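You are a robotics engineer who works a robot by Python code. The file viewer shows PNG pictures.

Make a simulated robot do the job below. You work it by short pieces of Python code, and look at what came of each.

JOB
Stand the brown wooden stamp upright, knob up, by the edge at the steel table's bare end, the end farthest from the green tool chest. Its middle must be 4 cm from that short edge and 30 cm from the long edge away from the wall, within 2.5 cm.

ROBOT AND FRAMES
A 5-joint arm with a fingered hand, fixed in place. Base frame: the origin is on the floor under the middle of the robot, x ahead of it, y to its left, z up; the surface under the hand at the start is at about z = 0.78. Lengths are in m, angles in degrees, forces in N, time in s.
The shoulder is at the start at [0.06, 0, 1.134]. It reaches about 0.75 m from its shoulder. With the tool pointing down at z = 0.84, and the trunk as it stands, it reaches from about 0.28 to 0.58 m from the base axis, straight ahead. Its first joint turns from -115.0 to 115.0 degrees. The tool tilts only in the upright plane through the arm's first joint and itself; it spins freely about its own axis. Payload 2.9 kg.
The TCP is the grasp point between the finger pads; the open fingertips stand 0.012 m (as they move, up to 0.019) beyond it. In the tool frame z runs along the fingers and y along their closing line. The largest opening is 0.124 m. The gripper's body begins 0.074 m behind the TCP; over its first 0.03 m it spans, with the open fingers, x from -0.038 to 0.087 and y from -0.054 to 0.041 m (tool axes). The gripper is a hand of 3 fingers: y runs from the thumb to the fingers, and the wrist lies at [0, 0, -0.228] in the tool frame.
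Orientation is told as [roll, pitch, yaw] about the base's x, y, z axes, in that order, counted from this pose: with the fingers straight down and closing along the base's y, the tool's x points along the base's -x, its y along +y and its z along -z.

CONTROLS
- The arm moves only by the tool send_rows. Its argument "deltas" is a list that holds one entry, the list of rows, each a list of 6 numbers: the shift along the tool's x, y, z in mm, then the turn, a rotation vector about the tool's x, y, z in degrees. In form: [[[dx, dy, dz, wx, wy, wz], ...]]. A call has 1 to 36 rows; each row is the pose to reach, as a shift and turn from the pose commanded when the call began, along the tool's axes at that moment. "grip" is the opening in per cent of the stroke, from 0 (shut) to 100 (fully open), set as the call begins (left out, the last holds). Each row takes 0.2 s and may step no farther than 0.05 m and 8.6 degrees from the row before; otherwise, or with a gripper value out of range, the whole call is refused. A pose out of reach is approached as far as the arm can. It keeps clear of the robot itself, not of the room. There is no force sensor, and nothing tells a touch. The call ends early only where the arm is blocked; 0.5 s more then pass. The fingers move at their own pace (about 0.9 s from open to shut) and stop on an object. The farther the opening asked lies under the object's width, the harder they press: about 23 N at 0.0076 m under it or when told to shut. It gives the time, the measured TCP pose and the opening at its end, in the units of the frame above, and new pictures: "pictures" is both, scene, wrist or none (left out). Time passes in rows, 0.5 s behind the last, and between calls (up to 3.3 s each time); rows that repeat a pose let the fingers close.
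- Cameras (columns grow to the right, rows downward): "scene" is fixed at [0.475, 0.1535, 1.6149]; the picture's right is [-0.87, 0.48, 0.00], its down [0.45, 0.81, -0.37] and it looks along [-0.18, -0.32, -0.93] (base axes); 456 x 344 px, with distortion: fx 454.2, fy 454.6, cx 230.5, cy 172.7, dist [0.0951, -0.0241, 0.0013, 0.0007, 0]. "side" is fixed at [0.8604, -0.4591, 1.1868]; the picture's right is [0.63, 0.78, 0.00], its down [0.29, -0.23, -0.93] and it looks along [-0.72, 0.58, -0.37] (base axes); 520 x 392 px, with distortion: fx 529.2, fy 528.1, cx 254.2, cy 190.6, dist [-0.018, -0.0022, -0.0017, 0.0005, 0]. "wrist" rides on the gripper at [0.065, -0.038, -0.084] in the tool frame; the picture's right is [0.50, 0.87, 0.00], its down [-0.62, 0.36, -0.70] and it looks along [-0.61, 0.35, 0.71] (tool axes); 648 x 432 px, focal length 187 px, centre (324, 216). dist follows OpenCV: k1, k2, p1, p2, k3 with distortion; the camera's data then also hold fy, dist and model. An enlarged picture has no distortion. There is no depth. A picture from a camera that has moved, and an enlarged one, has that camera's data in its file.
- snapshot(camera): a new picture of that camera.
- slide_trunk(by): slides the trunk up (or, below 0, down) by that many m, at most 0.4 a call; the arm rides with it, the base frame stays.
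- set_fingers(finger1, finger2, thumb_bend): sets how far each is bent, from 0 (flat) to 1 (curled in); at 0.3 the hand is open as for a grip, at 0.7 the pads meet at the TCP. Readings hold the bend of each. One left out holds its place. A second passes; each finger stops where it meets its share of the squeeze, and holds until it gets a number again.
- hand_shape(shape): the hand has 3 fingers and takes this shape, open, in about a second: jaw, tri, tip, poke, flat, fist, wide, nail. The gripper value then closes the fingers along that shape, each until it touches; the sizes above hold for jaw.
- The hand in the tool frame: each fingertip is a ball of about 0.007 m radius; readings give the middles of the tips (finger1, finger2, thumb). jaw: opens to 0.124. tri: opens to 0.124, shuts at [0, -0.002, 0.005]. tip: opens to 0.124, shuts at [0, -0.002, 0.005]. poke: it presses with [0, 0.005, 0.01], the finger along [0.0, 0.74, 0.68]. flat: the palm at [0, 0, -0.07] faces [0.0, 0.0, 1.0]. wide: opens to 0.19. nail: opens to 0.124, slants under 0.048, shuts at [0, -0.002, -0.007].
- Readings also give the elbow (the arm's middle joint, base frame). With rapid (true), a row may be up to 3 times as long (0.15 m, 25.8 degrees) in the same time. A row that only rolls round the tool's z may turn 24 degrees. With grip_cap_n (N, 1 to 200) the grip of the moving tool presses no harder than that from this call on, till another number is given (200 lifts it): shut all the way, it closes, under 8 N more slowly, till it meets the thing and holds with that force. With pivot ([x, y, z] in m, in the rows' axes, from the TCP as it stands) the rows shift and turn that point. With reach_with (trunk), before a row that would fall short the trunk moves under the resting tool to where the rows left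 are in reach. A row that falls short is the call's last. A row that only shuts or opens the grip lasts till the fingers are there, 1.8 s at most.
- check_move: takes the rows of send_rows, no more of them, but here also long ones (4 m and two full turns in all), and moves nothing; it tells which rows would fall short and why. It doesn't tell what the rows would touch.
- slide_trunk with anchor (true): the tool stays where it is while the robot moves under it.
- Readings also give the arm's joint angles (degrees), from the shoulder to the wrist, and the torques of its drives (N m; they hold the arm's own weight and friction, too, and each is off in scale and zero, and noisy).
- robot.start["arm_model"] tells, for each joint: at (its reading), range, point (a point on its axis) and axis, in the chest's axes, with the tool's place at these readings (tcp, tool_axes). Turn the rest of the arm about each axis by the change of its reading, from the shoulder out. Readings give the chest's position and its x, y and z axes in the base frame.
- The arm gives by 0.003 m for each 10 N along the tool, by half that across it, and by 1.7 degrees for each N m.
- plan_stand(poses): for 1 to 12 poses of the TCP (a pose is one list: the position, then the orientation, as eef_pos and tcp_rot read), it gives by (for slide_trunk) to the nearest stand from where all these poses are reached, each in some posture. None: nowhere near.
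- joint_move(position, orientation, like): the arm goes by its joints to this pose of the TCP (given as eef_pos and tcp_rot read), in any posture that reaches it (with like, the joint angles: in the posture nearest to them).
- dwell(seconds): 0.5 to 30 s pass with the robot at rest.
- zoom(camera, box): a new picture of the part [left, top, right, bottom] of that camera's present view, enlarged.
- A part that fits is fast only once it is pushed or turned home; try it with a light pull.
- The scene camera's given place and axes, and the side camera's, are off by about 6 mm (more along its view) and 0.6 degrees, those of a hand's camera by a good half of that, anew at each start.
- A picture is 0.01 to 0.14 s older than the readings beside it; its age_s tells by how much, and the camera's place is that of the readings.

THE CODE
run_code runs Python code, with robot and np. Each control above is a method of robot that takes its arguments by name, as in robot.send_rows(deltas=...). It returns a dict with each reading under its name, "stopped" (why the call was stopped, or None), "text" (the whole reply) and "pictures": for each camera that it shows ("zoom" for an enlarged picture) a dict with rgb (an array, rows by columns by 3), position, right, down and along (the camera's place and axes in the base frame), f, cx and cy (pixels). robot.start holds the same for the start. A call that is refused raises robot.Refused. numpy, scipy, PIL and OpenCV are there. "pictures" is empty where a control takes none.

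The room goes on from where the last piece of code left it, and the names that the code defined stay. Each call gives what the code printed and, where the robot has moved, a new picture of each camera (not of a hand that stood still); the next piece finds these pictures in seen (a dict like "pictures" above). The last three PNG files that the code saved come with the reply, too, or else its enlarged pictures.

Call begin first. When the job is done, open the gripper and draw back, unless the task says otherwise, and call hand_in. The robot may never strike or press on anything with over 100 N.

Request:
begin()

```text
The code runs in /workdir/runs/start0.
time_s: 0.0
eef_pos: [0.3258, -0.253, 1.0093]
tcp_rot: [0.0, -0.1, -0.1]
opening: 0.1238
shape: jaw
bend: [0.3, 0.3, 0.3]
fingertips: [[0.0592, 0.0335, 0.0044], [-0.0591, 0.0338, 0.0054], [-0.0005, -0.069, 0.0051]]
joint angles: [43.7, 31.0, 0.0, 102.3, 0.0, 46.6, -133.7]
joint torques: [-0.02, -8.52, 0.15, -2.68, 0.04, 0.12, -0.07]
elbow: [0.1919, -0.1249, 1.37]
trunk travel left (down, up): [-0.675, 0.315]
chest position: [0.0005, 0.0006, 1.1343]
chest axes: [[1.0, 0.0004, -0.0002], [-0.0004, 1.0, -0.0001], [0.0002, 0.0001, 1.0]]
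at 0 s; pictures: scene, wrist, side
```

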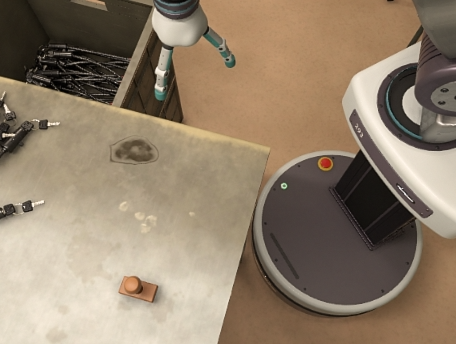

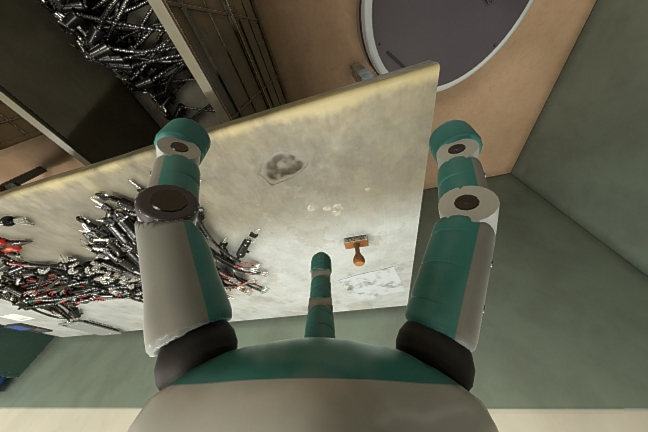

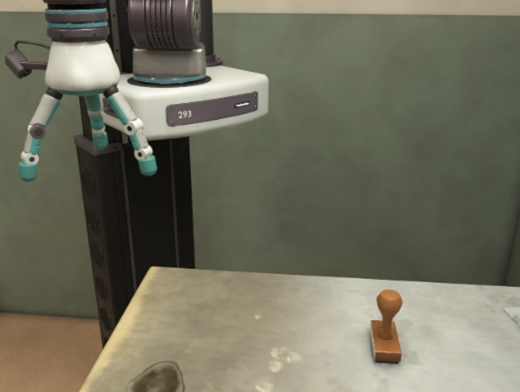

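```python
import pprint
s=robot.start
for k,v in s.items():
    if k!='pictures': print(k, v)
for k,v in s['pictures'].items():
    print(k,{a:(b if a!='rgb' else b.shape) for a,b in v.items()})
from PIL import Image
for k,v in s['pictures'].items():
    im=Image.fromarray(v['rgb']); im=im.resize((im.width*2,im.height*2),Image.LANCZOS); im.save(f'{k}.png')
```

```text
stopped None
text time_s: 0.0
eef_pos: [0.3258, -0.253, 1.0093]
tcp_rot: [0.0, -0.1, -0.1]
opening: 0.1238
shape: jaw
bend: [0.3, 0.3, 0.3]
fingertips: [[0.0592, 0.0335, 0.0044], [-0.0591, 0.0338, 0.0054], [-0.0005, -0.069, 0.0051]]
joint angles: [43.7, 31.0, 0.0, 102.3, 0.0, 46.6, -133.7]
joint torques: [-0.02, -8.52, 0.15, -2.68, 0.04, 0.12, -0.07]
elbow: [0.1919, -0.1249, 1.37]
trunk travel left (down, up): [-0.675, 0.315]
chest position: [0.0005, 0.0006, 1.1343]
chest axes: [[1.0, 0.0004, -0.0002], [-0.0004, 1.0, -0.0001], [0.0002, 0.0001, 1.0]]
time_s 0.0
eef_pos [0.3258, -0.253, 1.0093]
tcp_rot [0.0, -0.1, -0.1]
opening 0.1238
shape jaw
bend [0.3, 0.3, 0.3]
fingertips [[0.0592, 0.0335, 0.0044], [-0.0591, 0.0338, 0.0054], [-0.0005, -0.069, 0.0051]]
joint angles [43.7, 31.0, 0.0, 102.3, 0.0, 46.6, -133.7]
joint torques [-0.02, -8.52, 0.15, -2.68, 0.04, 0.12, -0.07]
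elbow [0.1919, -0.1249, 1.37]
trunk travel left (down, up) [-0.675, 0.315]
chest position [0.0005, 0.0006, 1.1343]
chest axes [[1.0, 0.0004, -0.0002], [-0.0004, 1.0, -0.0001], [0.0002, 0.0001, 1.0]]
arm_model {'at': [43.69, 31.03, 0.0, 102.34, 0.0, 46.62, -133.71], 'range': [[-112.0, 112.0], [-18.0, 155.0], [0.0, 0.0], [2.0, 147.0], [0.0, 0.0], [-115.0, 115.0], [-172.0, 172.0]], 'point': [[0.0598, -0.0001, -0.0999], [0.0597, -0.0001, 0.0001], [0.0926, -0.0315, 0.0756], [0.1896, -0.1242, 0.2349], [0.244, -0.1762, 0.2092], [0.3249, -0.2534, 0.1035], [0.3249, -0.2534, 0.0335]], 'axis': [[0.0002, 0.0001, -1.0], [0.6908, 0.7231, 0.0002], [0.0, 0.0, 0.0], [0.6908, 0.7231, 0.0002], [0.0, 0.0, 0.0], [0.6908, 0.7231, 0.0002], [0.0003, 0.0, -1.0]], 'slides': [False, False, False, False, False, False, False], 'tcp': [0.325, -0.2534, -0.1246], 'tool_axes': [[-1.0, -0.0004, -0.0003], [-0.0004, 1.0, 0.0], [0.0003, 0.0, -1.0]]}
scene {'position': array([0.475 , 0.1535, 1.6149]), 'right': array([-0.8746,  0.4848,  0.    ]), 'down': array([ 0.4508,  0.8133, -0.3678]), 'along': array([-0.1783, -0.3217, -0.9299]), 'f': 454.2, 'cx': 230.5, 'cy': 172.7, 'fy': 454.6, 'dist': array([ 0.0951, -0.0241,  0.0013,  0.0007,  0.    ]), 'model': 'radial', 'age_s': 0.118, 'rgb': (344, 456, 3)}
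wrist {'position': array([ 0.2592, -0.2915,  1.0931]), 'right': array([-0.5014,  0.8652, -0.0012]), 'down': array([0.6169, 0.3584, 0.7007]), 'along': array([ 0.6066,  0.3506, -0.7135]), 'f': 186.9, 'cx': 324.0, 'cy': 216.0, 'age_s': 0.03, 'rgb': (432, 648, 3)}
side {'position': array([ 0.8604, -0.4591,  1.1868]), 'right': array([0.6272, 0.7789, 0.    ]), 'down': array([ 0.2901, -0.2336, -0.928 ]), 'along': array([-0.7228,  0.582 , -0.3725]), 'f': 529.2, 'cx': 254.2, 'cy': 190.6, 'fy': 528.1, 'dist': array([-0.018 , -0.0022, -0.0017,  0.0005,  0.    ]), 'model': 'radial', 'age_s': 0.096, 'rgb': (392, 520, 3)}
at 0 s; pictures: scene.png, wrist.png, side.png
```

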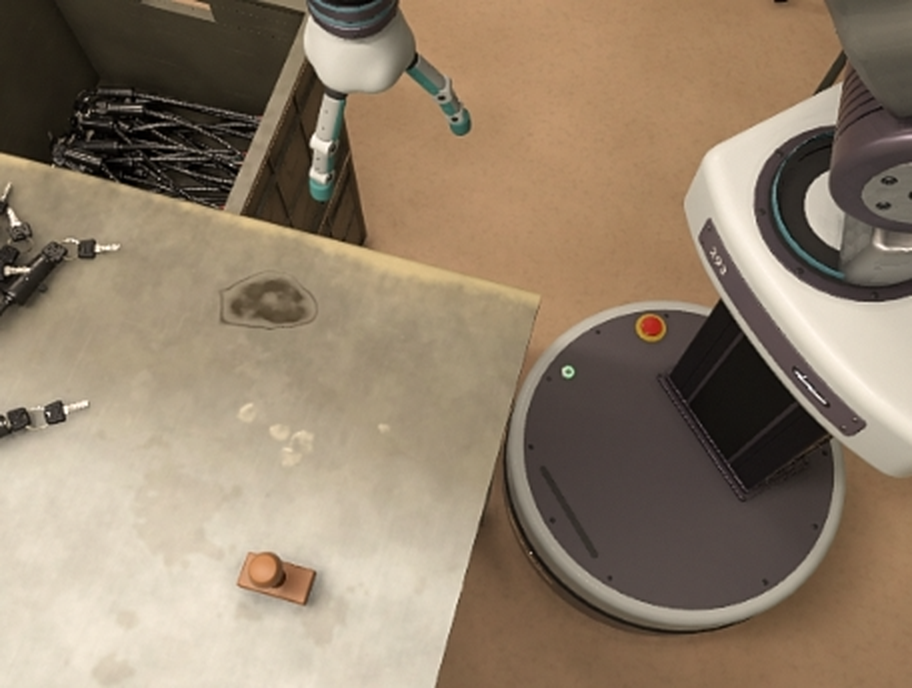

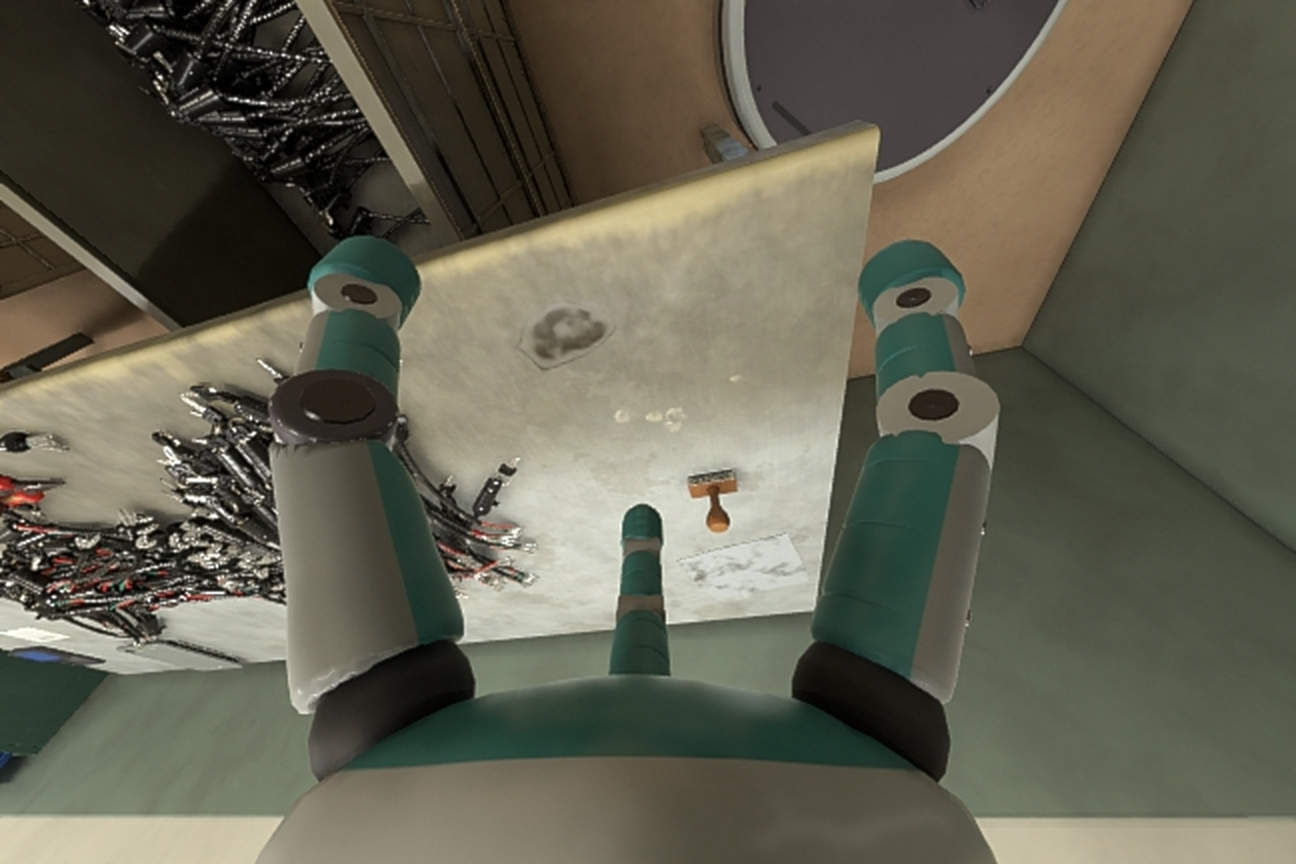

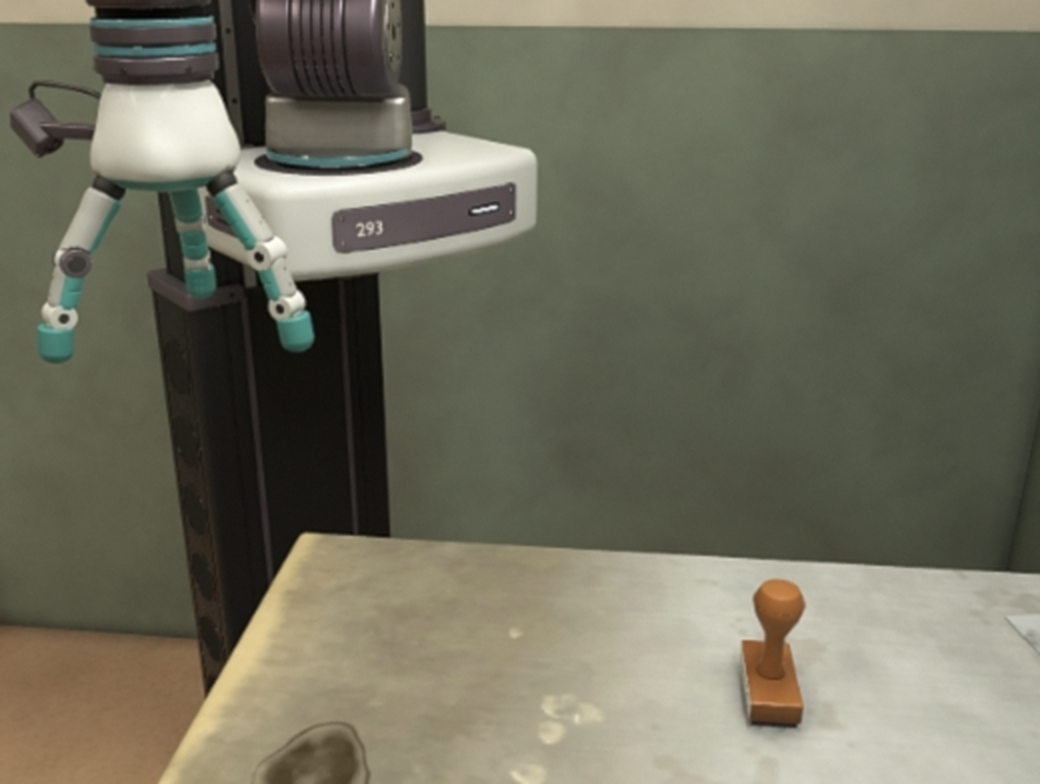

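```python
import cv2
from scipy.spatial.transform import Rotation as Rot
def ray(p,u,v):
    fy=p.get('fy',p['f'])
    if 'dist' in p and p['dist'] is not None:
        K=np.array([[p['f'],0,p['cx']],[0,fy,p['cy']],[0,0,1.]])
        x,y=cv2.undistortPoints(np.array([[[u,v]]],float),K,np.array(p['dist'],float))[0,0]
    else:
        x,y=(u-p['cx'])/p['f'],(v-p['cy'])/fy
    d=np.array(p['along'])+x*np.array(p['right'])+y*np.array(p['down'])
    return np.array(p['position']),d/np.linalg.norm(d)
def onz(p,u,v,z):
    o,d=ray(p,u,v); return o+d*(z-o[2])/d[2]
def tri(rs):
    A=np.zeros((3,3));b=np.zeros(3)
    for o,d in rs:
        M=np.eye(3)-np.outer(d,d);A+=M;b+=M@o
    x=np.linalg.solve(A,b)
    return x,[float(np.linalg.norm(np.cross(x-o,d))) for o,d in rs]
def proj(p,X):
    X=np.array(X,float)-np.array(p['position'])
    c=np.array([X@p['right'],X@p['down'],X@p['along']])
    fy=p.get('fy',p['f'])
    K=np.array([[p['f'],0,p['cx']],[0,fy,p['cy']],[0,0,1.]])
    d=np.array(p['dist'],float) if 'dist' in p else np.zeros(5)
    return cv2.projectPoints(c[None],np.zeros(3),np.zeros(3),K,d)[0][0,0]
P0=s['pictures']
print('corner',tri([ray(P0['scene'],270,148),ray(P0['side'],151.5,266.5),ray(P0['wrist'],439,63)]))
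print('corner',tri([ray(P0['scene'],270,148),ray(P0['side'],151.5,266.5)]))
print('knob',tri([ray(P0['scene'],132.5,284.5),ray(P0['side'],389.5,301),ray(P0['wrist'],359,260)]))
z1=robot.zoom(camera='scene',box=[100,255,180,315])['pictures']['zoom']
z2=robot.zoom(camera='side',box=[335,280,445,370])['pictures']['zoom']
z3=robot.zoom(camera='wrist',box=[310,215,420,300])['pictures']['zoom']
for z in (z1,z2,z3): print({a:(b if a!='rgb' else b.shape) for a,b in z.items()})
for i,z in enumerate((z1,z2,z3)): Image.fromarray(z['rgb']).save(f'z{i}.png')
```

```text
corner (array([ 0.21383415, -0.14385786,  0.77806367]), [0.004662665908713394, 0.004354431676049704, 0.006233380194818952])
corner (array([ 0.22010966, -0.14252213,  0.78307732]), [8.576906985404116e-05, 8.576906985406054e-05])
knob (array([ 0.56106484, -0.01863496,  0.84434   ]), [0.0033493927989434306, 0.0024957537266363707, 0.0023305613031306656])
{'position': array([0.475 , 0.1535, 1.6149]), 'right': array([-0.8746,  0.4848,  0.    ]), 'down': array([ 0.4508,  0.8133, -0.3678]), 'along': array([-0.1783, -0.3217, -0.9299]), 'f': 2615.2, 'cx': 743.7, 'cy': -465.6, 'age_s': 0.118, 'rgb': (347, 456, 3)}
{'position': array([ 0.8604, -0.4591,  1.1868]), 'right': array([0.6272, 0.7789, 0.    ]), 'down': array([ 0.2901, -0.2336, -0.928 ]), 'along': array([-0.7228,  0.582 , -0.3725]), 'f': 2273.9, 'cx': -325.9, 'cy': -385.9, 'age_s': 0.096, 'rgb': (392, 520, 3)}
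{'position': array([ 0.2592, -0.2915,  1.0931]), 'right': array([-0.5014,  0.8652, -0.0012]), 'down': array([0.6169, 0.3584, 0.7007]), 'along': array([ 0.6066,  0.3506, -0.7135]), 'f': 949.8, 'cx': 115.6, 'cy': 5.1, 'age_s': 0.03, 'rgb': (432, 648, 3)}
at 0 s; pictures: z0.png, z1.png, z2.png
```

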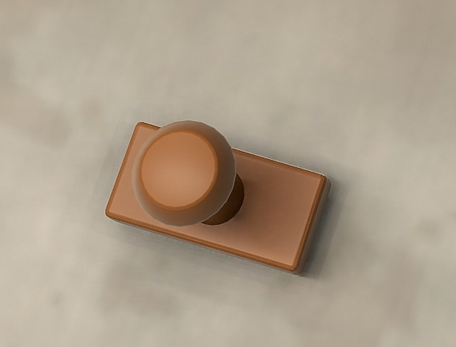

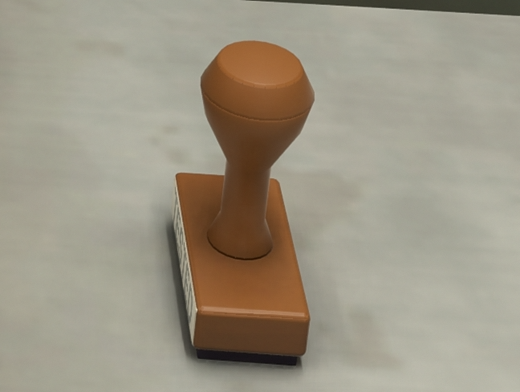

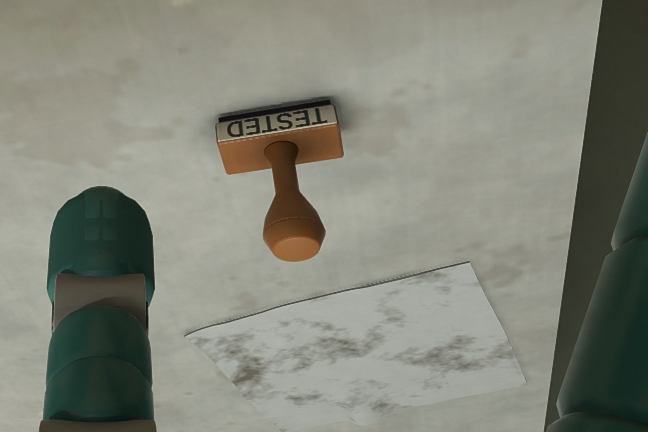

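```python
cs=[((137,122),(197,313),(217,141)),((105,215),(309,318),(227,175)),((296,271),(279,180),(343,155)),((326,176),(176,174),(337,122))]
C=[]
for a,b,c in cs:
    x,e=tri([ray(z1,*a),ray(z2,*b)]); x3,e3=tri([ray(z1,*a),ray(z2,*b),ray(z3,*c)])
    print(x.round(4),np.round(e,4),x3.round(4),np.round(e3,4)); C.append(x)
C=np.array(C); print(C.mean(0), np.linalg.norm(C[0]-C[1]),np.linalg.norm(C[1]-C[2]))
d=C[2]-C[1]+C[3]-C[0]; print(np.degrees(np.arctan2(d[1],d[0])))
print('top',tri([ray(z1,179,169),ray(z2,259,64)]),tri([ray(z1,179,169),ray(z2,259,64),ray(z3,296,248)]))
za=robot.zoom(camera='scene',box=[200,120,300,200])['pictures']['zoom']
zb=robot.zoom(camera='side',box=[110,240,230,330])['pictures']['zoom']
zc=robot.zoom(camera='wrist',box=[380,40,500,120])['pictures']['zoom']
for i,z in enumerate((za,zb,zc)): Image.fromarray(z['rgb']).save(f'z{i}.png')
```

```text
[ 0.5741 -0.0508  0.7987] [0.0029 0.0029] [ 0.573  -0.0505  0.796 ] [0.0039 0.0028 0.0022]
[ 0.5938 -0.0299  0.7989] [0.0031 0.0031] [ 0.5932 -0.0298  0.7968] [0.0037 0.003  0.0017]
[0.5507 0.0133 0.7979] [0.0025 0.0025] [0.5498 0.0136 0.7955] [0.0032 0.0025 0.0019]
[ 0.5307 -0.0076  0.7982] [0.0023 0.0023] [ 0.5297 -0.0073  0.7958] [0.0032 0.0023 0.0019]
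[ 0.56233895 -0.01875659  0.79841821] 0.028751549274796465 0.06104373591472467
134.99831296604478
top (array([ 0.56215171, -0.0187396 ,  0.85519337]), [0.0027172460720536465, 0.0027172460720535957]) (array([ 0.56142017, -0.01837007,  0.85353497]), [0.0032705443397945803, 0.002572964874684124, 0.0014548712283245645])
at 0 s; pictures: z0.png, z1.png, z2.png
```

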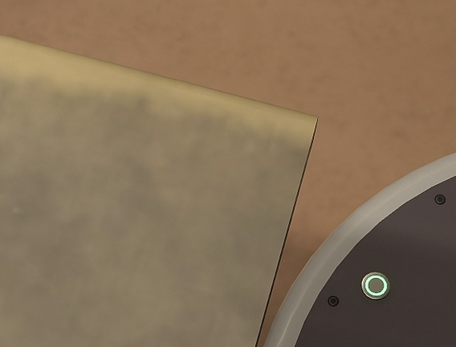

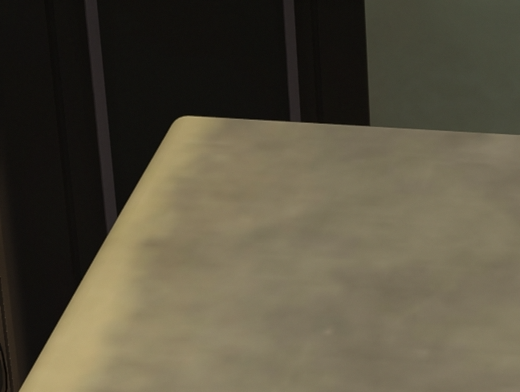

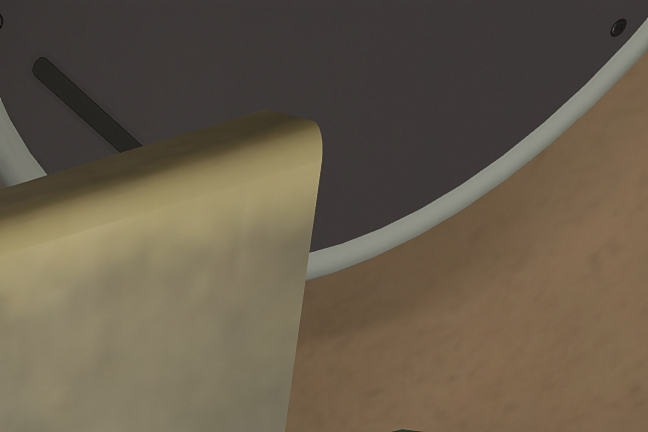

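```python
zt=0.78
def show(n,p,pts):
    W=np.array([onz(p,u,v,zt) for u,v in pts]); d=W[-1]-W[0]
    print(n,W[:,:2].round(4).tolist(),'ang',np.degrees(np.arctan2(d[1],d[0])).round(2)); return W
show('scene short',za,[(318,119),(259,346)])
show('scene long',za,[(318,117),(0,35)])
show('scene short',P0['scene'],[(270,148),(218,343)])
show('scene long',P0['scene'],[(270,148),(0,76.5)])
show('side short',zb,[(183,116),(519,134)])
show('side short',P0['side'],[(152,266),(519,286.5)])
show('side long',zb,[(173,122),(20,391)])
show('wrist short',zc,[(322,150),(286,431)])
show('wrist short',P0['wrist'],[(439.5,68),(408.5,305)])
show('wrist long',P0['wrist'],[(439,65),(0,197)])
show('wrist back',P0['wrist'],[(408.5,305),(55,337)])
zd=robot.zoom(camera='scene',box=[190,250,300,343])['pictures']['zoom']
ze=robot.zoom(camera='wrist',box=[0,290,130,400])['pictures']['zoom']
zf=robot.zoom(camera='side',box=[400,240,519,330])['pictures']['zoom']
for i,z in enumerate((zd,ze,zf)): Image.fromarray(z['rgb']).save(f'z{i}.png')
```

```text
scene short [[0.2174, -0.1439], [0.2972, -0.0613]] ang 45.95
scene long [[0.2168, -0.1448], [0.3266, -0.2544]] ang -44.98
scene short [[0.2192, -0.1435], [0.4845, 0.1265]] ang 45.52
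scene long [[0.2192, -0.1435], [0.6333, -0.5607]] ang -45.21
side short [[0.2162, -0.1398], [0.3003, -0.055]] ang 45.23
side short [[0.2142, -0.1388], [0.5947, 0.2392]] ang 44.81
side long [[0.2177, -0.1446], [0.3263, -0.2528]] ang -44.89
wrist short [[0.2116, -0.1432], [0.2582, -0.0962]] ang 45.25
wrist short [[0.2119, -0.1431], [0.8137, 0.4596]] ang 45.04
wrist long [[0.2102, -0.1464], [0.8245, -0.7658]] ang -45.24
wrist back [[0.8137, 0.4596], [2.3547, -1.0952]] ang -45.26
at 0 s; pictures: z0.png, z1.png, z2.png
```

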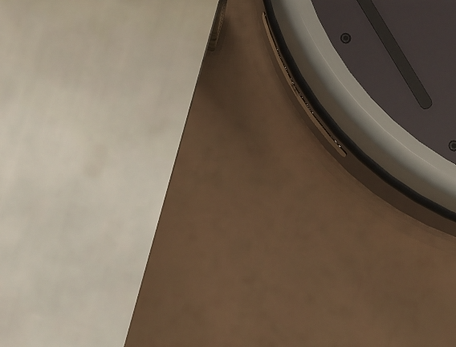

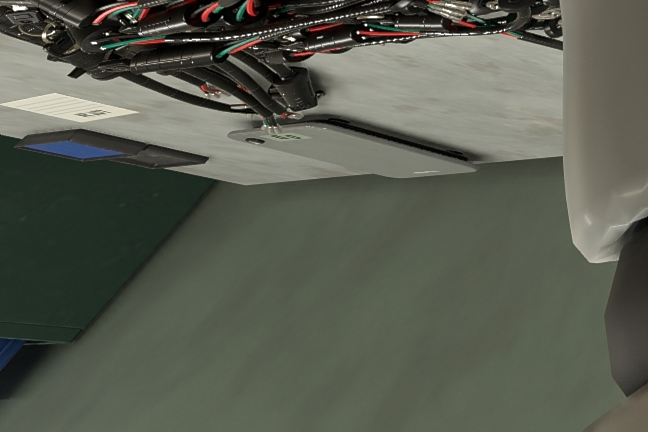

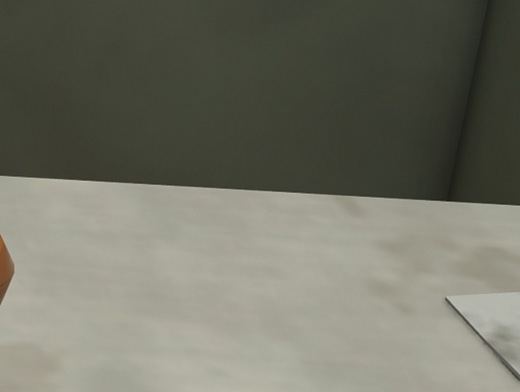

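```python
R0=np.diag([-1.,1,-1])
def Rof(rpy): return Rot.from_euler('xyz',rpy,degrees=True).as_matrix()@R0
cur={'p':np.array(s['eef_pos']),'R':Rof([0,0,0])}
def rows_to(p,rpy=(0,0,0),step=0.02,astep=5,hold=0):
    p=np.array(p,float);R=Rof(rpy)
    dp=cur['R'].T@(p-cur['p']); w=Rot.from_matrix(cur['R'].T@R).as_rotvec(degrees=True)
    n=max(1,int(np.ceil(max(np.linalg.norm(dp)/step,np.linalg.norm(w)/astep))))
    rows=[list(map(float,np.r_[dp*1000*(i/n),w*(i/n)])) for i in range(1,n+1)]
    return rows+[rows[-1]]*hold,p,R
def brief(r):
    print({k:r.get(k) for k in ('time_s','eef_pos','tcp_rot','opening','bend','fingertips','joint angles','joint torques','chest position','stopped')})
def go(p,rpy=(0,0,0),step=0.02,hold=1,**kw):
    rows,p,R=rows_to(p,rpy,step,hold=hold)
    r=robot.send_rows(deltas=[rows],**kw)
    cur['p']=p;cur['R']=R
    brief(r); return r
rows,_,_=rows_to([0.561,-0.019,0.93])
print(robot.check_move(deltas=[rows])['text'])
print(robot.plan_stand(poses=[[0.561,-0.019,0.842,0,0,0],[0.561,-0.019,0.93,0,0,0],[0.455,0.041,0.842,0,0,0]])['text'])
r=go([0.561,-0.019,0.93])
```

```text
every row is in reach
fingertips at the last pose, as now bent (base frame): [[0.501, 0.015, 0.925], [0.619, 0.015, 0.925], [0.56, -0.088, 0.925]]
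by: None
{'time_s': 4.8, 'eef_pos': [0.5617, -0.0191, 0.9301], 'tcp_rot': [-0.1, 0.0, -0.1], 'opening': 0.1238, 'bend': [0.3, 0.3, 0.3], 'fingertips': [[0.0592, 0.0335, 0.0044], [-0.0591, 0.0338, 0.0054], [-0.0005, -0.069, 0.0051]], 'joint angles': [2.3, 65.5, 0.0, 49.7, 0.0, 64.9, -92.4], 'joint torques': [0.33, -12.67, 0.18, -3.19, 0.02, 0.2, -0.07], 'chest position': [0.0015, 0.0015, 1.1342], 'stopped': None}
at 5 s; pictures: scene, wrist, side
```

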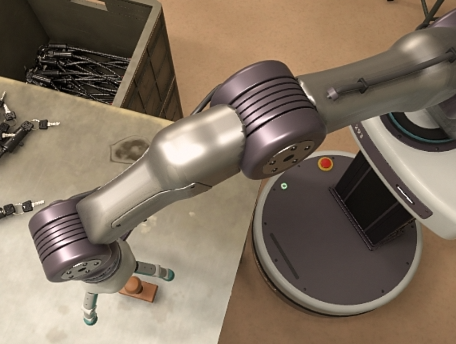

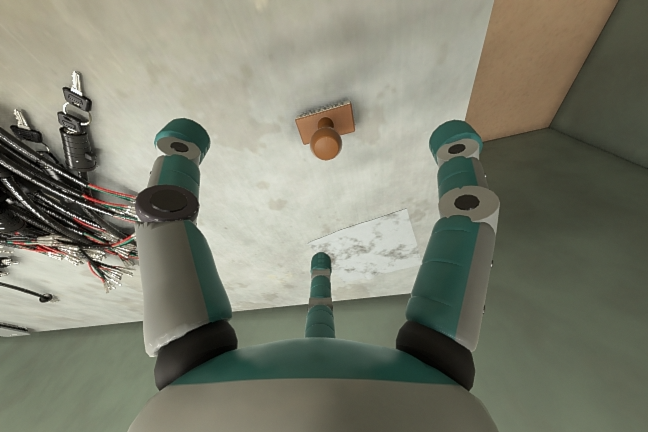

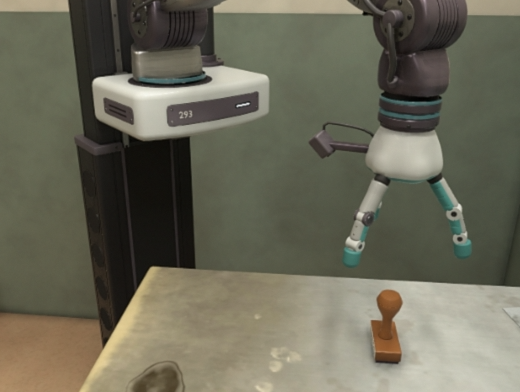

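```python
P1=dict(seen)
w1=robot.zoom(camera='wrist',box=[270,85,380,175])['pictures']['zoom']
Image.fromarray(w1['rgb']).save('z0.png')
print(robot.check_move(deltas=[rows_to([0.561,-0.019,0.84])[0]])['text'])
r=robot.hand_shape(shape='tri'); brief(r)
r=go(cur['p'],hold=4,grip=25)
zs=robot.zoom(camera='side',box=[320,170,490,370])['pictures']['zoom']
Image.fromarray(zs['rgb']).save('z1.png')
w2=robot.zoom(camera='wrist',box=[220,80,430,260])['pictures']['zoom']
Image.fromarray(w2['rgb']).save('z2.png')
```

```text
every row is in reach
fingertips at the last pose, as now bent (base frame): [[0.501, 0.015, 0.835], [0.619, 0.015, 0.835], [0.56, -0.088, 0.835]]
{'time_s': 5.7, 'eef_pos': [0.5617, -0.0192, 0.93], 'tcp_rot': [-0.1, 0.0, -0.1], 'opening': 0.1238, 'bend': [0.3, 0.3, 0.3], 'fingertips': [[0.0592, 0.0335, 0.0044], [-0.0591, 0.0338, 0.0054], [-0.0005, -0.069, 0.0051]], 'joint angles': [2.3, 65.5, 0.0, 49.6, 0.0, 64.9, -92.4], 'joint torques': [0.15, -12.39, 0.08, -3.03, 0.02, 0.11, -0.04], 'chest position': [0.0015, 0.0015, 1.1342], 'stopped': None}
{'time_s': 8.4, 'eef_pos': [0.5617, -0.0192, 0.93], 'tcp_rot': [-0.1, 0.0, -0.1], 'opening': 0.0314, 'bend': [0.6, 0.6, 0.6], 'fingertips': [[0.0185, 0.0108, 0.0047], [-0.0196, 0.0114, 0.0053], [-0.0001, -0.0227, 0.0051]], 'joint angles': [2.3, 65.5, 0.0, 49.6, 0.0, 64.9, -92.4], 'joint torques': [0.16, -12.32, 0.09, -2.94, 0.05, 0.14, -0.05], 'chest position': [0.0015, 0.0015, 1.1342], 'stopped': None}
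at 8 s; pictures: scene, wrist, side, z0.png, z1.png, z2.png
```

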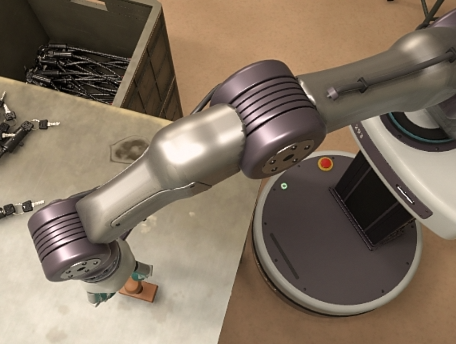

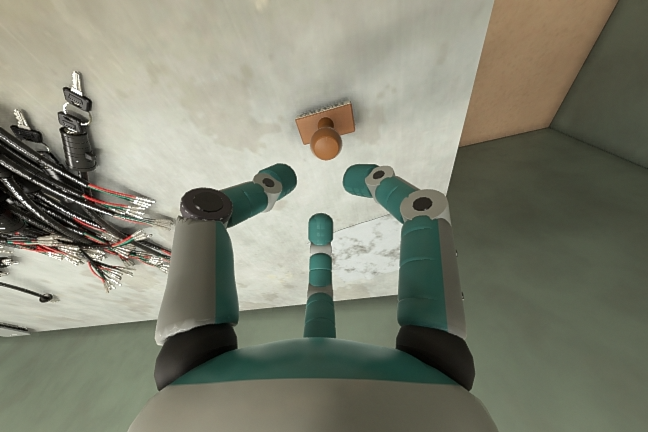

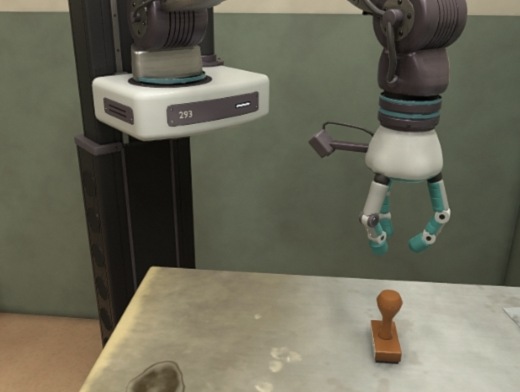

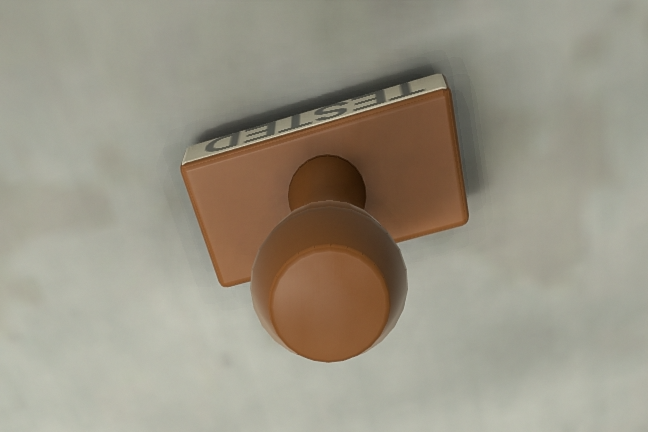

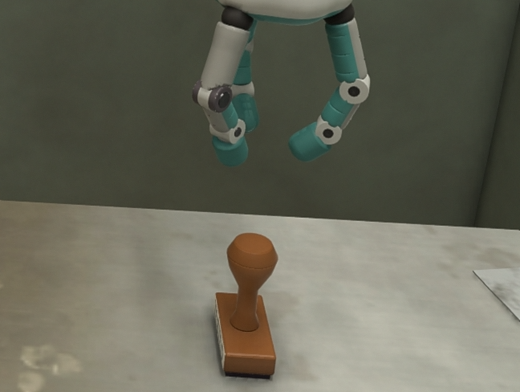

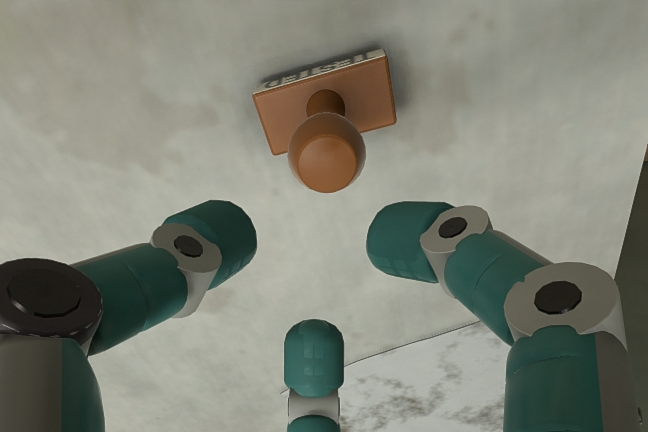

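```python
print('top w-w',tri([ray(w1,330,304),ray(z3,296,248)]))
print('top w-side',tri([ray(w1,330,304),ray(z2,259,64)]))
print('top all',tri([ray(w1,330,304),ray(z2,259,64),ray(z3,296,248),ray(z1,179,169)]))
W=[(181,166),(220,288),(469,222),(449,87)]
for (a,b,c),w in zip(cs,W):
    print(tri([ray(w1,*w),ray(z3,*c)]), tri([ray(w1,*w),ray(z2,*b)]))
# vertical-axis constraint: base centre and top centre share x,y
for z in (0.794,0.796,0.798,0.80):
    Q=np.array([onz(w1,*w,z) for w in W]); print(z,Q.mean(0).round(4),np.linalg.norm(Q[0]-Q[3]).round(4),onz(w1,330,304,z+0.057).round(4))
p=np.array(r['eef_pos']);R=Rof(r['tcp_rot'])
for t in r['fingertips']:
    X=p+R@np.array(t); print(X.round(4),proj(zs,X).round(1),proj(w2,X).round(1))
print(proj(w2,p+R@np.array([0,0,0.075])))
```

```text
top w-w (array([ 0.55710157, -0.02017917,  0.85447456]), [0.0009448624621363857, 0.0009448624621364898])
top w-side (array([ 0.55764856, -0.01845424,  0.85303539]), [0.0009484427192341746, 0.0009484427192342646])
top all (array([ 0.560272  , -0.01844964,  0.85290704]), [0.0030898468733011777, 0.0018833203415340599, 0.00032578622350944733, 0.004449513269385228])
(array([ 0.56884167, -0.05183774,  0.79617947]), [0.0008555933676921703, 0.000855593367692487]) (array([ 0.56904695, -0.05050646,  0.79593883]), [0.001077762913541879, 0.001077762913541816])
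(array([ 0.58911041, -0.03197525,  0.79764096]), [0.0006349863655709446, 0.0006349863655708831]) (array([ 0.58959487, -0.03075095,  0.79713401]), [0.0010255193332335919, 0.001025519333233483])
(array([0.54610321, 0.01182244, 0.79606508]), [0.001027735768050715, 0.0010277357680508335]) (array([0.54633315, 0.01370851, 0.79545921]), [0.0011222112568273677, 0.0011222112568273184])
(array([ 0.52560303, -0.00898912,  0.79676672]), [0.0011256421932313407, 0.0011256421932314016]) (array([ 0.52588392, -0.00692121,  0.7954949 ]), [0.0012405984394012152, 0.0012405984394012889])
0.794 [ 0.5576 -0.0192  0.794 ] 0.0618 [ 0.5577 -0.0187  0.851 ]
0.796 [ 0.557  -0.0195  0.796 ] 0.0612 [ 0.557  -0.0192  0.853 ]
0.798 [ 0.5564 -0.0199  0.798 ] 0.0607 [ 0.5562 -0.0197  0.855 ]
0.8 [ 0.5558 -0.0202  0.8   ] 0.0601 [ 0.5554 -0.0202  0.857 ]
[ 0.5432 -0.0084  0.9253] [254.2 119. ] [395.8 267.7]
[ 0.5813 -0.0078  0.9247] [311.3 143.8] [320.6 355.7]
[ 0.5618 -0.0419  0.9249] [243.1 148.6] [240.5 264.3]
[320.73661979 176.66083214]
at 8 s; pictures: none, as the robot has not moved
```

```python
r=go([0.5595,-0.018,0.88],step=0.012,hold=2)
zs=robot.zoom(camera='side',box=[340,240,450,370])['pictures']['zoom']
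Image.fromarray(zs['rgb']).save('z1.png')
w2=robot.zoom(camera='wrist',box=[240,100,410,260])['pictures']['zoom']
Image.fromarray(w2['rgb']).save('z2.png')
zc2=robot.zoom(camera='scene',box=[80,245,170,320])['pictures']['zoom']
Image.fromarray(zc2['rgb']).save('z0.png')
p=np.array(r['eef_pos']);R=Rof(r['tcp_rot'])
for t in r['fingertips']:
    X=p+R@np.array(t); print(X.round(4),proj(zs,X).round(1),proj(w2,X).round(1),proj(zc2,X).round(1))
X=np.array([p[0],p[1],0.854]);print(proj(zs,X).round(1),proj(w2,X).round(1),proj(zc2,X).round(1))
```

```text
{'time_s': 9.9, 'eef_pos': [0.5585, -0.0188, 0.8805], 'tcp_rot': [-0.1, 0.0, 0.0], 'opening': 0.0314, 'bend': [0.6, 0.6, 0.6], 'fingertips': [[0.0185, 0.0108, 0.0047], [-0.0196, 0.0114, 0.0053], [-0.0001, -0.0227, 0.0051]], 'joint angles': [2.3, 70.7, 0.0, 51.0, 0.0, 58.3, -92.3], 'joint torques': [0.07, -13.09, 0.17, -2.55, 0.06, 0.06, -0.07], 'chest position': [0.0015, 0.0016, 1.1342], 'stopped': None}
[ 0.54   -0.008   0.8758] [227.6  85.6] [409.3 247.1] [321.3 162.1]
[ 0.5781 -0.0074  0.8752] [311.5 127.5] [323.1 347.4] [220.4 219.2]
[ 0.5586 -0.0415  0.8754] [210.3 135.9] [232.1 243.4] [231.5 102.7]
[243.5 164.2] [323.  229.2] [271.2 170.1]
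at 10 s; pictures: scene, wrist, side, z1.png, z2.png, z0.png
```

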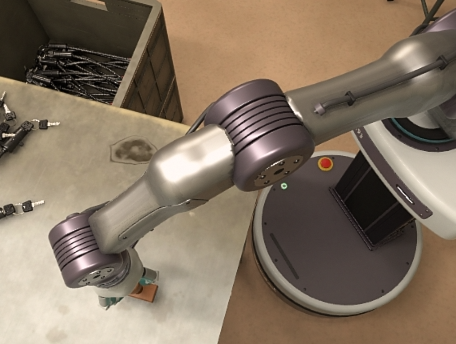

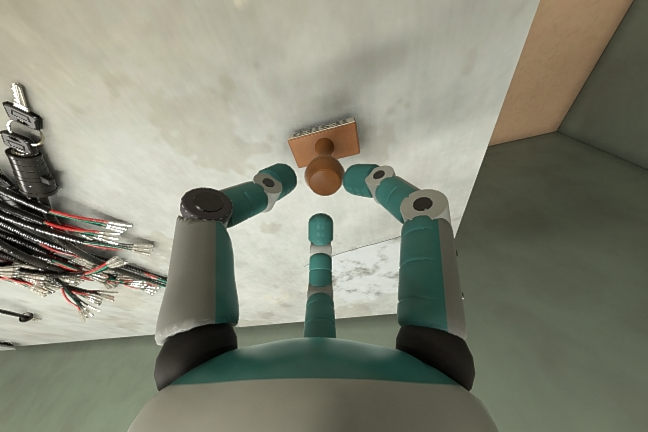

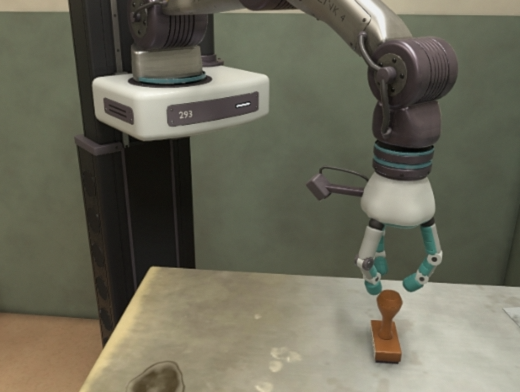

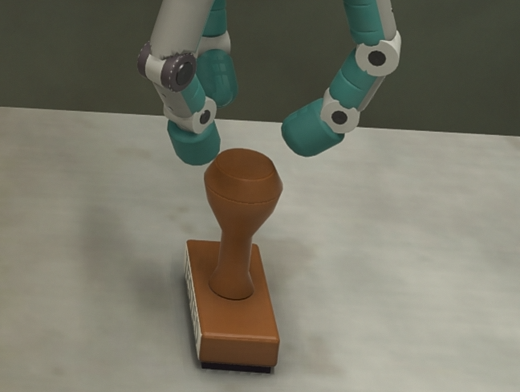

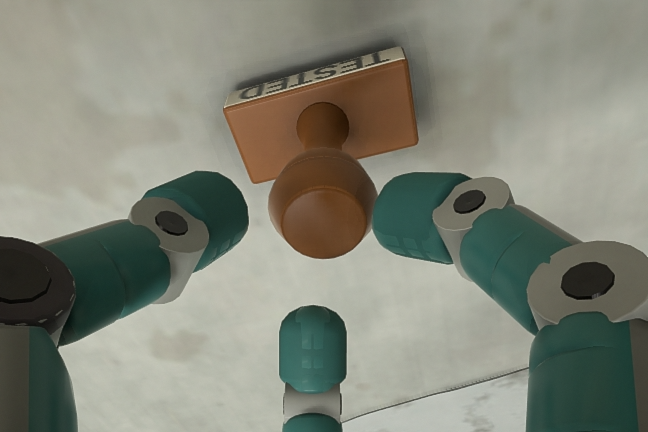

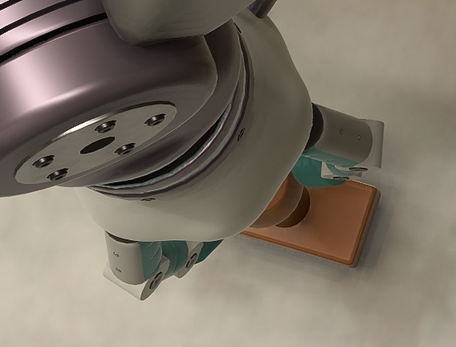

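```python
r=go([0.5595,-0.0155,0.88],hold=3,grip=50)
r=go([0.5595,-0.0155,0.842],step=0.008,hold=2)
zs=robot.zoom(camera='side',box=[340,240,450,370])['pictures']['zoom']
Image.fromarray(zs['rgb']).save('z1.png')
w2=robot.zoom(camera='wrist',box=[220,110,430,290])['pictures']['zoom']
Image.fromarray(w2['rgb']).save('z2.png')
```

```text
{'time_s': 10.8, 'eef_pos': [0.5583, -0.0164, 0.8802], 'tcp_rot': [-0.1, 0.0, -0.1], 'opening': 0.0616, 'bend': [0.5, 0.5, 0.5], 'fingertips': [[0.0318, 0.019, 0.0051], [-0.032, 0.0195, 0.0054], [-0.0005, -0.0375, 0.0049]], 'joint angles': [2.0, 70.5, 0.0, 51.3, 0.0, 58.2, -92.0], 'joint torques': [-0.08, -12.44, 0.1, -2.93, 0.06, 0.14, -0.06], 'chest position': [0.0015, 0.0015, 1.1342], 'stopped': None}
{'time_s': 12.6, 'eef_pos': [0.5597, -0.0168, 0.8417], 'tcp_rot': [-0.1, 0.0, -0.1], 'opening': 0.0616, 'bend': [0.5, 0.5, 0.5], 'fingertips': [[0.0318, 0.019, 0.0051], [-0.032, 0.0195, 0.0054], [-0.0005, -0.0375, 0.0049]], 'joint angles': [2.0, 76.3, 0.0, 48.1, 0.0, 55.6, -92.0], 'joint torques': [0.09, -12.46, 0.09, -2.89, 0.04, 0.18, -0.06], 'chest position': [0.0015, 0.0016, 1.1342], 'stopped': None}
at 13 s; pictures: scene, wrist, side, z1.png, z2.png
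```

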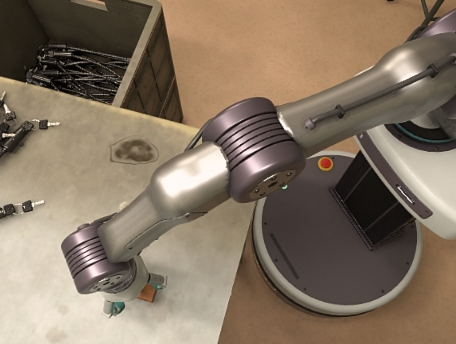

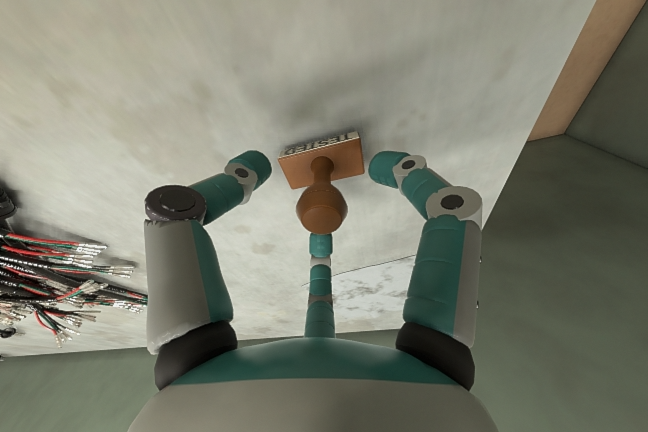

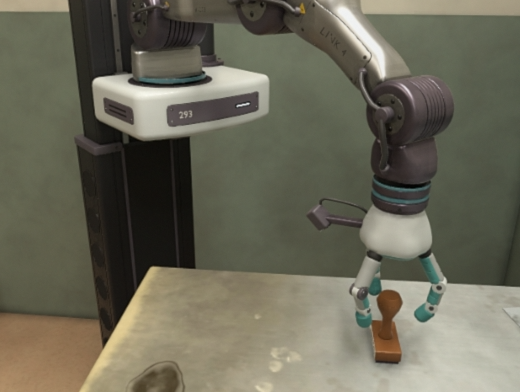

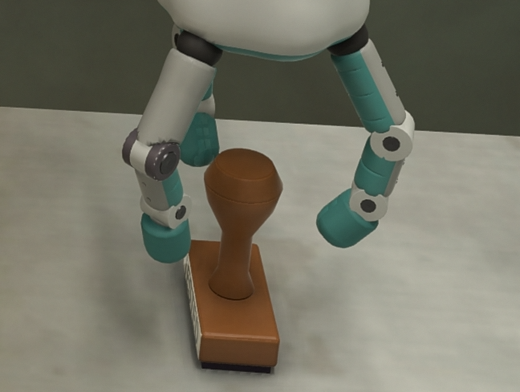

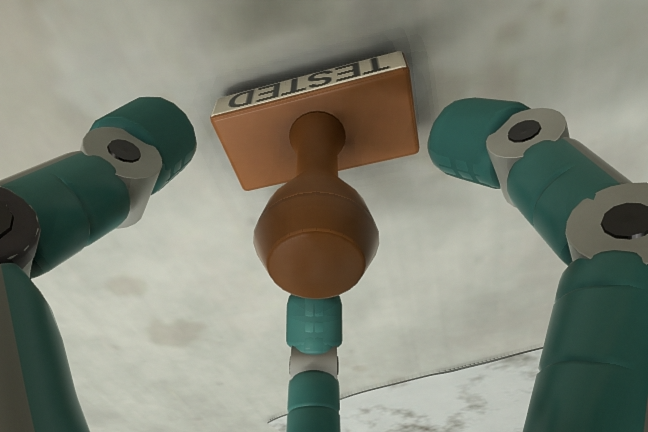

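```python
r=go([0.5603,-0.0143,0.844],hold=1)
r=go(cur['p'],hold=2,grip=32)
r=go(cur['p'],hold=8,grip=0,grip_cap_n=7.5)
zs=robot.zoom(camera='side',box=[340,240,450,370])['pictures']['zoom']
Image.fromarray(zs['rgb']).save('z1.png')
w2=robot.zoom(camera='wrist',box=[220,110,430,290])['pictures']['zoom']
Image.fromarray(w2['rgb']).save('z2.png')
```

```text
{'time_s': 13.1, 'eef_pos': [0.5598, -0.0156, 0.844], 'tcp_rot': [-0.1, 0.0, -0.1], 'opening': 0.0616, 'bend': [0.5, 0.5, 0.5], 'fingertips': [[0.0318, 0.019, 0.0051], [-0.032, 0.0195, 0.0054], [-0.0005, -0.0375, 0.0049]], 'joint angles': [1.9, 76.3, 0.0, 47.5, 0.0, 56.2, -91.9], 'joint torques': [-0.06, -12.2, 0.04, -3.01, 0.03, 0.18, -0.05], 'chest position': [0.0015, 0.0016, 1.1342], 'stopped': None}
{'time_s': 14.5, 'eef_pos': [0.5598, -0.0157, 0.8438], 'tcp_rot': [-0.1, 0.0, -0.1], 'opening': 0.0388, 'bend': [0.58, 0.58, 0.57], 'fingertips': [[0.0237, 0.0133, 0.0041], [-0.0225, 0.0131, 0.005], [0.0001, -0.0261, 0.0046]], 'joint angles': [1.9, 76.3, 0.0, 47.6, 0.0, 56.1, -91.9], 'joint torques': [0.13, -12.75, 0.07, -2.83, 0.01, 0.12, -0.08], 'chest position': [0.0015, 0.0016, 1.1342], 'stopped': None}
{'time_s': 17.4, 'eef_pos': [0.5598, -0.0157, 0.8437], 'tcp_rot': [-0.1, 0.0, -0.1], 'opening': 0.0183, 'bend': [0.69, 0.68, 0.65], 'fingertips': [[0.0102, 0.0054, 0.0021], [-0.0103, 0.0059, 0.003], [0.0007, -0.0117, 0.0023]], 'joint angles': [1.9, 76.3, 0.0, 47.6, 0.0, 56.1, -91.9], 'joint torques': [0.05, -12.92, 0.13, -2.89, 0.02, 0.1, -0.03], 'chest position': [0.0016, 0.0016, 1.1342], 'stopped': None}
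at 17 s; pictures: scene, wrist, side, z1.png, z2.png
```

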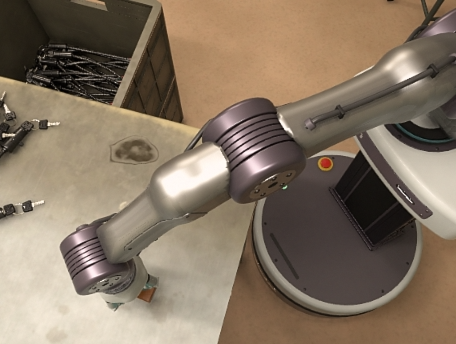

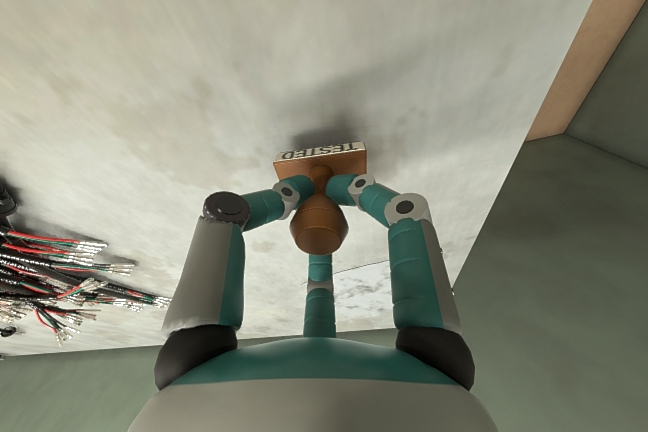

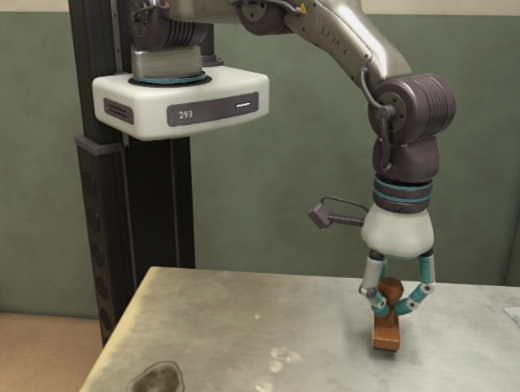

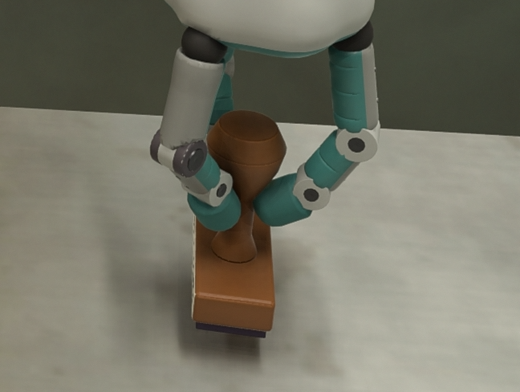

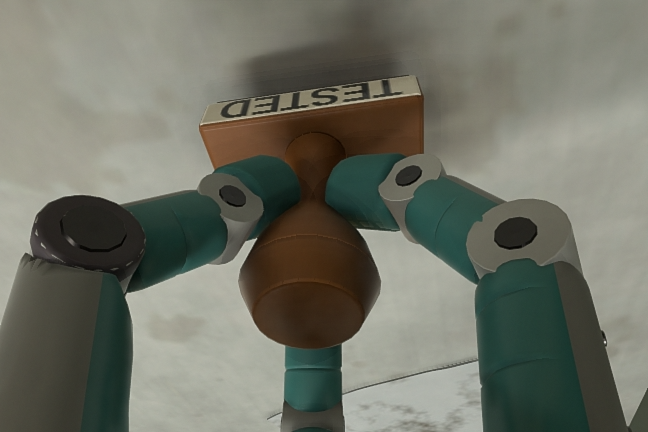

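```python
print('top',tri([ray(zs,247,127),ray(w2,309,316)]))
print('near-left',tri([ray(zs,195,296),ray(w2,199,125)]))
print('neck base',tri([ray(zs,234,247),ray(w2,315,155)]))
r=go([0.5603,-0.0143,0.865],step=0.007,hold=2)
zs=robot.zoom(camera='side',box=[345,245,435,355])['pictures']['zoom']
Image.fromarray(zs['rgb']).save('z1.png')
w2=robot.zoom(camera='wrist',box=[240,125,400,265])['pictures']['zoom']
Image.fromarray(w2['rgb']).save('z2.png')
```

```text
top (array([ 0.55856289, -0.01920426,  0.8705836 ]), [8.966281161161984e-05, 8.966281161160488e-05])
near-left (array([ 0.56523266, -0.05161498,  0.81268438]), [0.0010381574223768406, 0.0010381574223770071])
neck base (array([ 0.5567864 , -0.0186852 ,  0.81444262]), [0.0015670782164150735, 0.0015670782164149593])
{'time_s': 19.1, 'eef_pos': [0.5594, -0.0145, 0.8648], 'tcp_rot': [-0.1, 0.0, -0.1], 'opening': 0.0172, 'bend': [0.69, 0.68, 0.65], 'fingertips': [[0.0102, 0.0054, 0.0021], [-0.0103, 0.0059, 0.003], [0.0007, -0.0117, 0.0023]], 'joint angles': [1.8, 72.9, 0.0, 49.9, 0.0, 57.2, -91.8], 'joint torques': [0.0, -12.61, 0.01, -2.88, 0.04, 0.11, -0.09], 'chest position': [0.0016, 0.0016, 1.1342], 'stopped': None}
at 19 s; pictures: scene, wrist, side, z1.png, z2.png
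```

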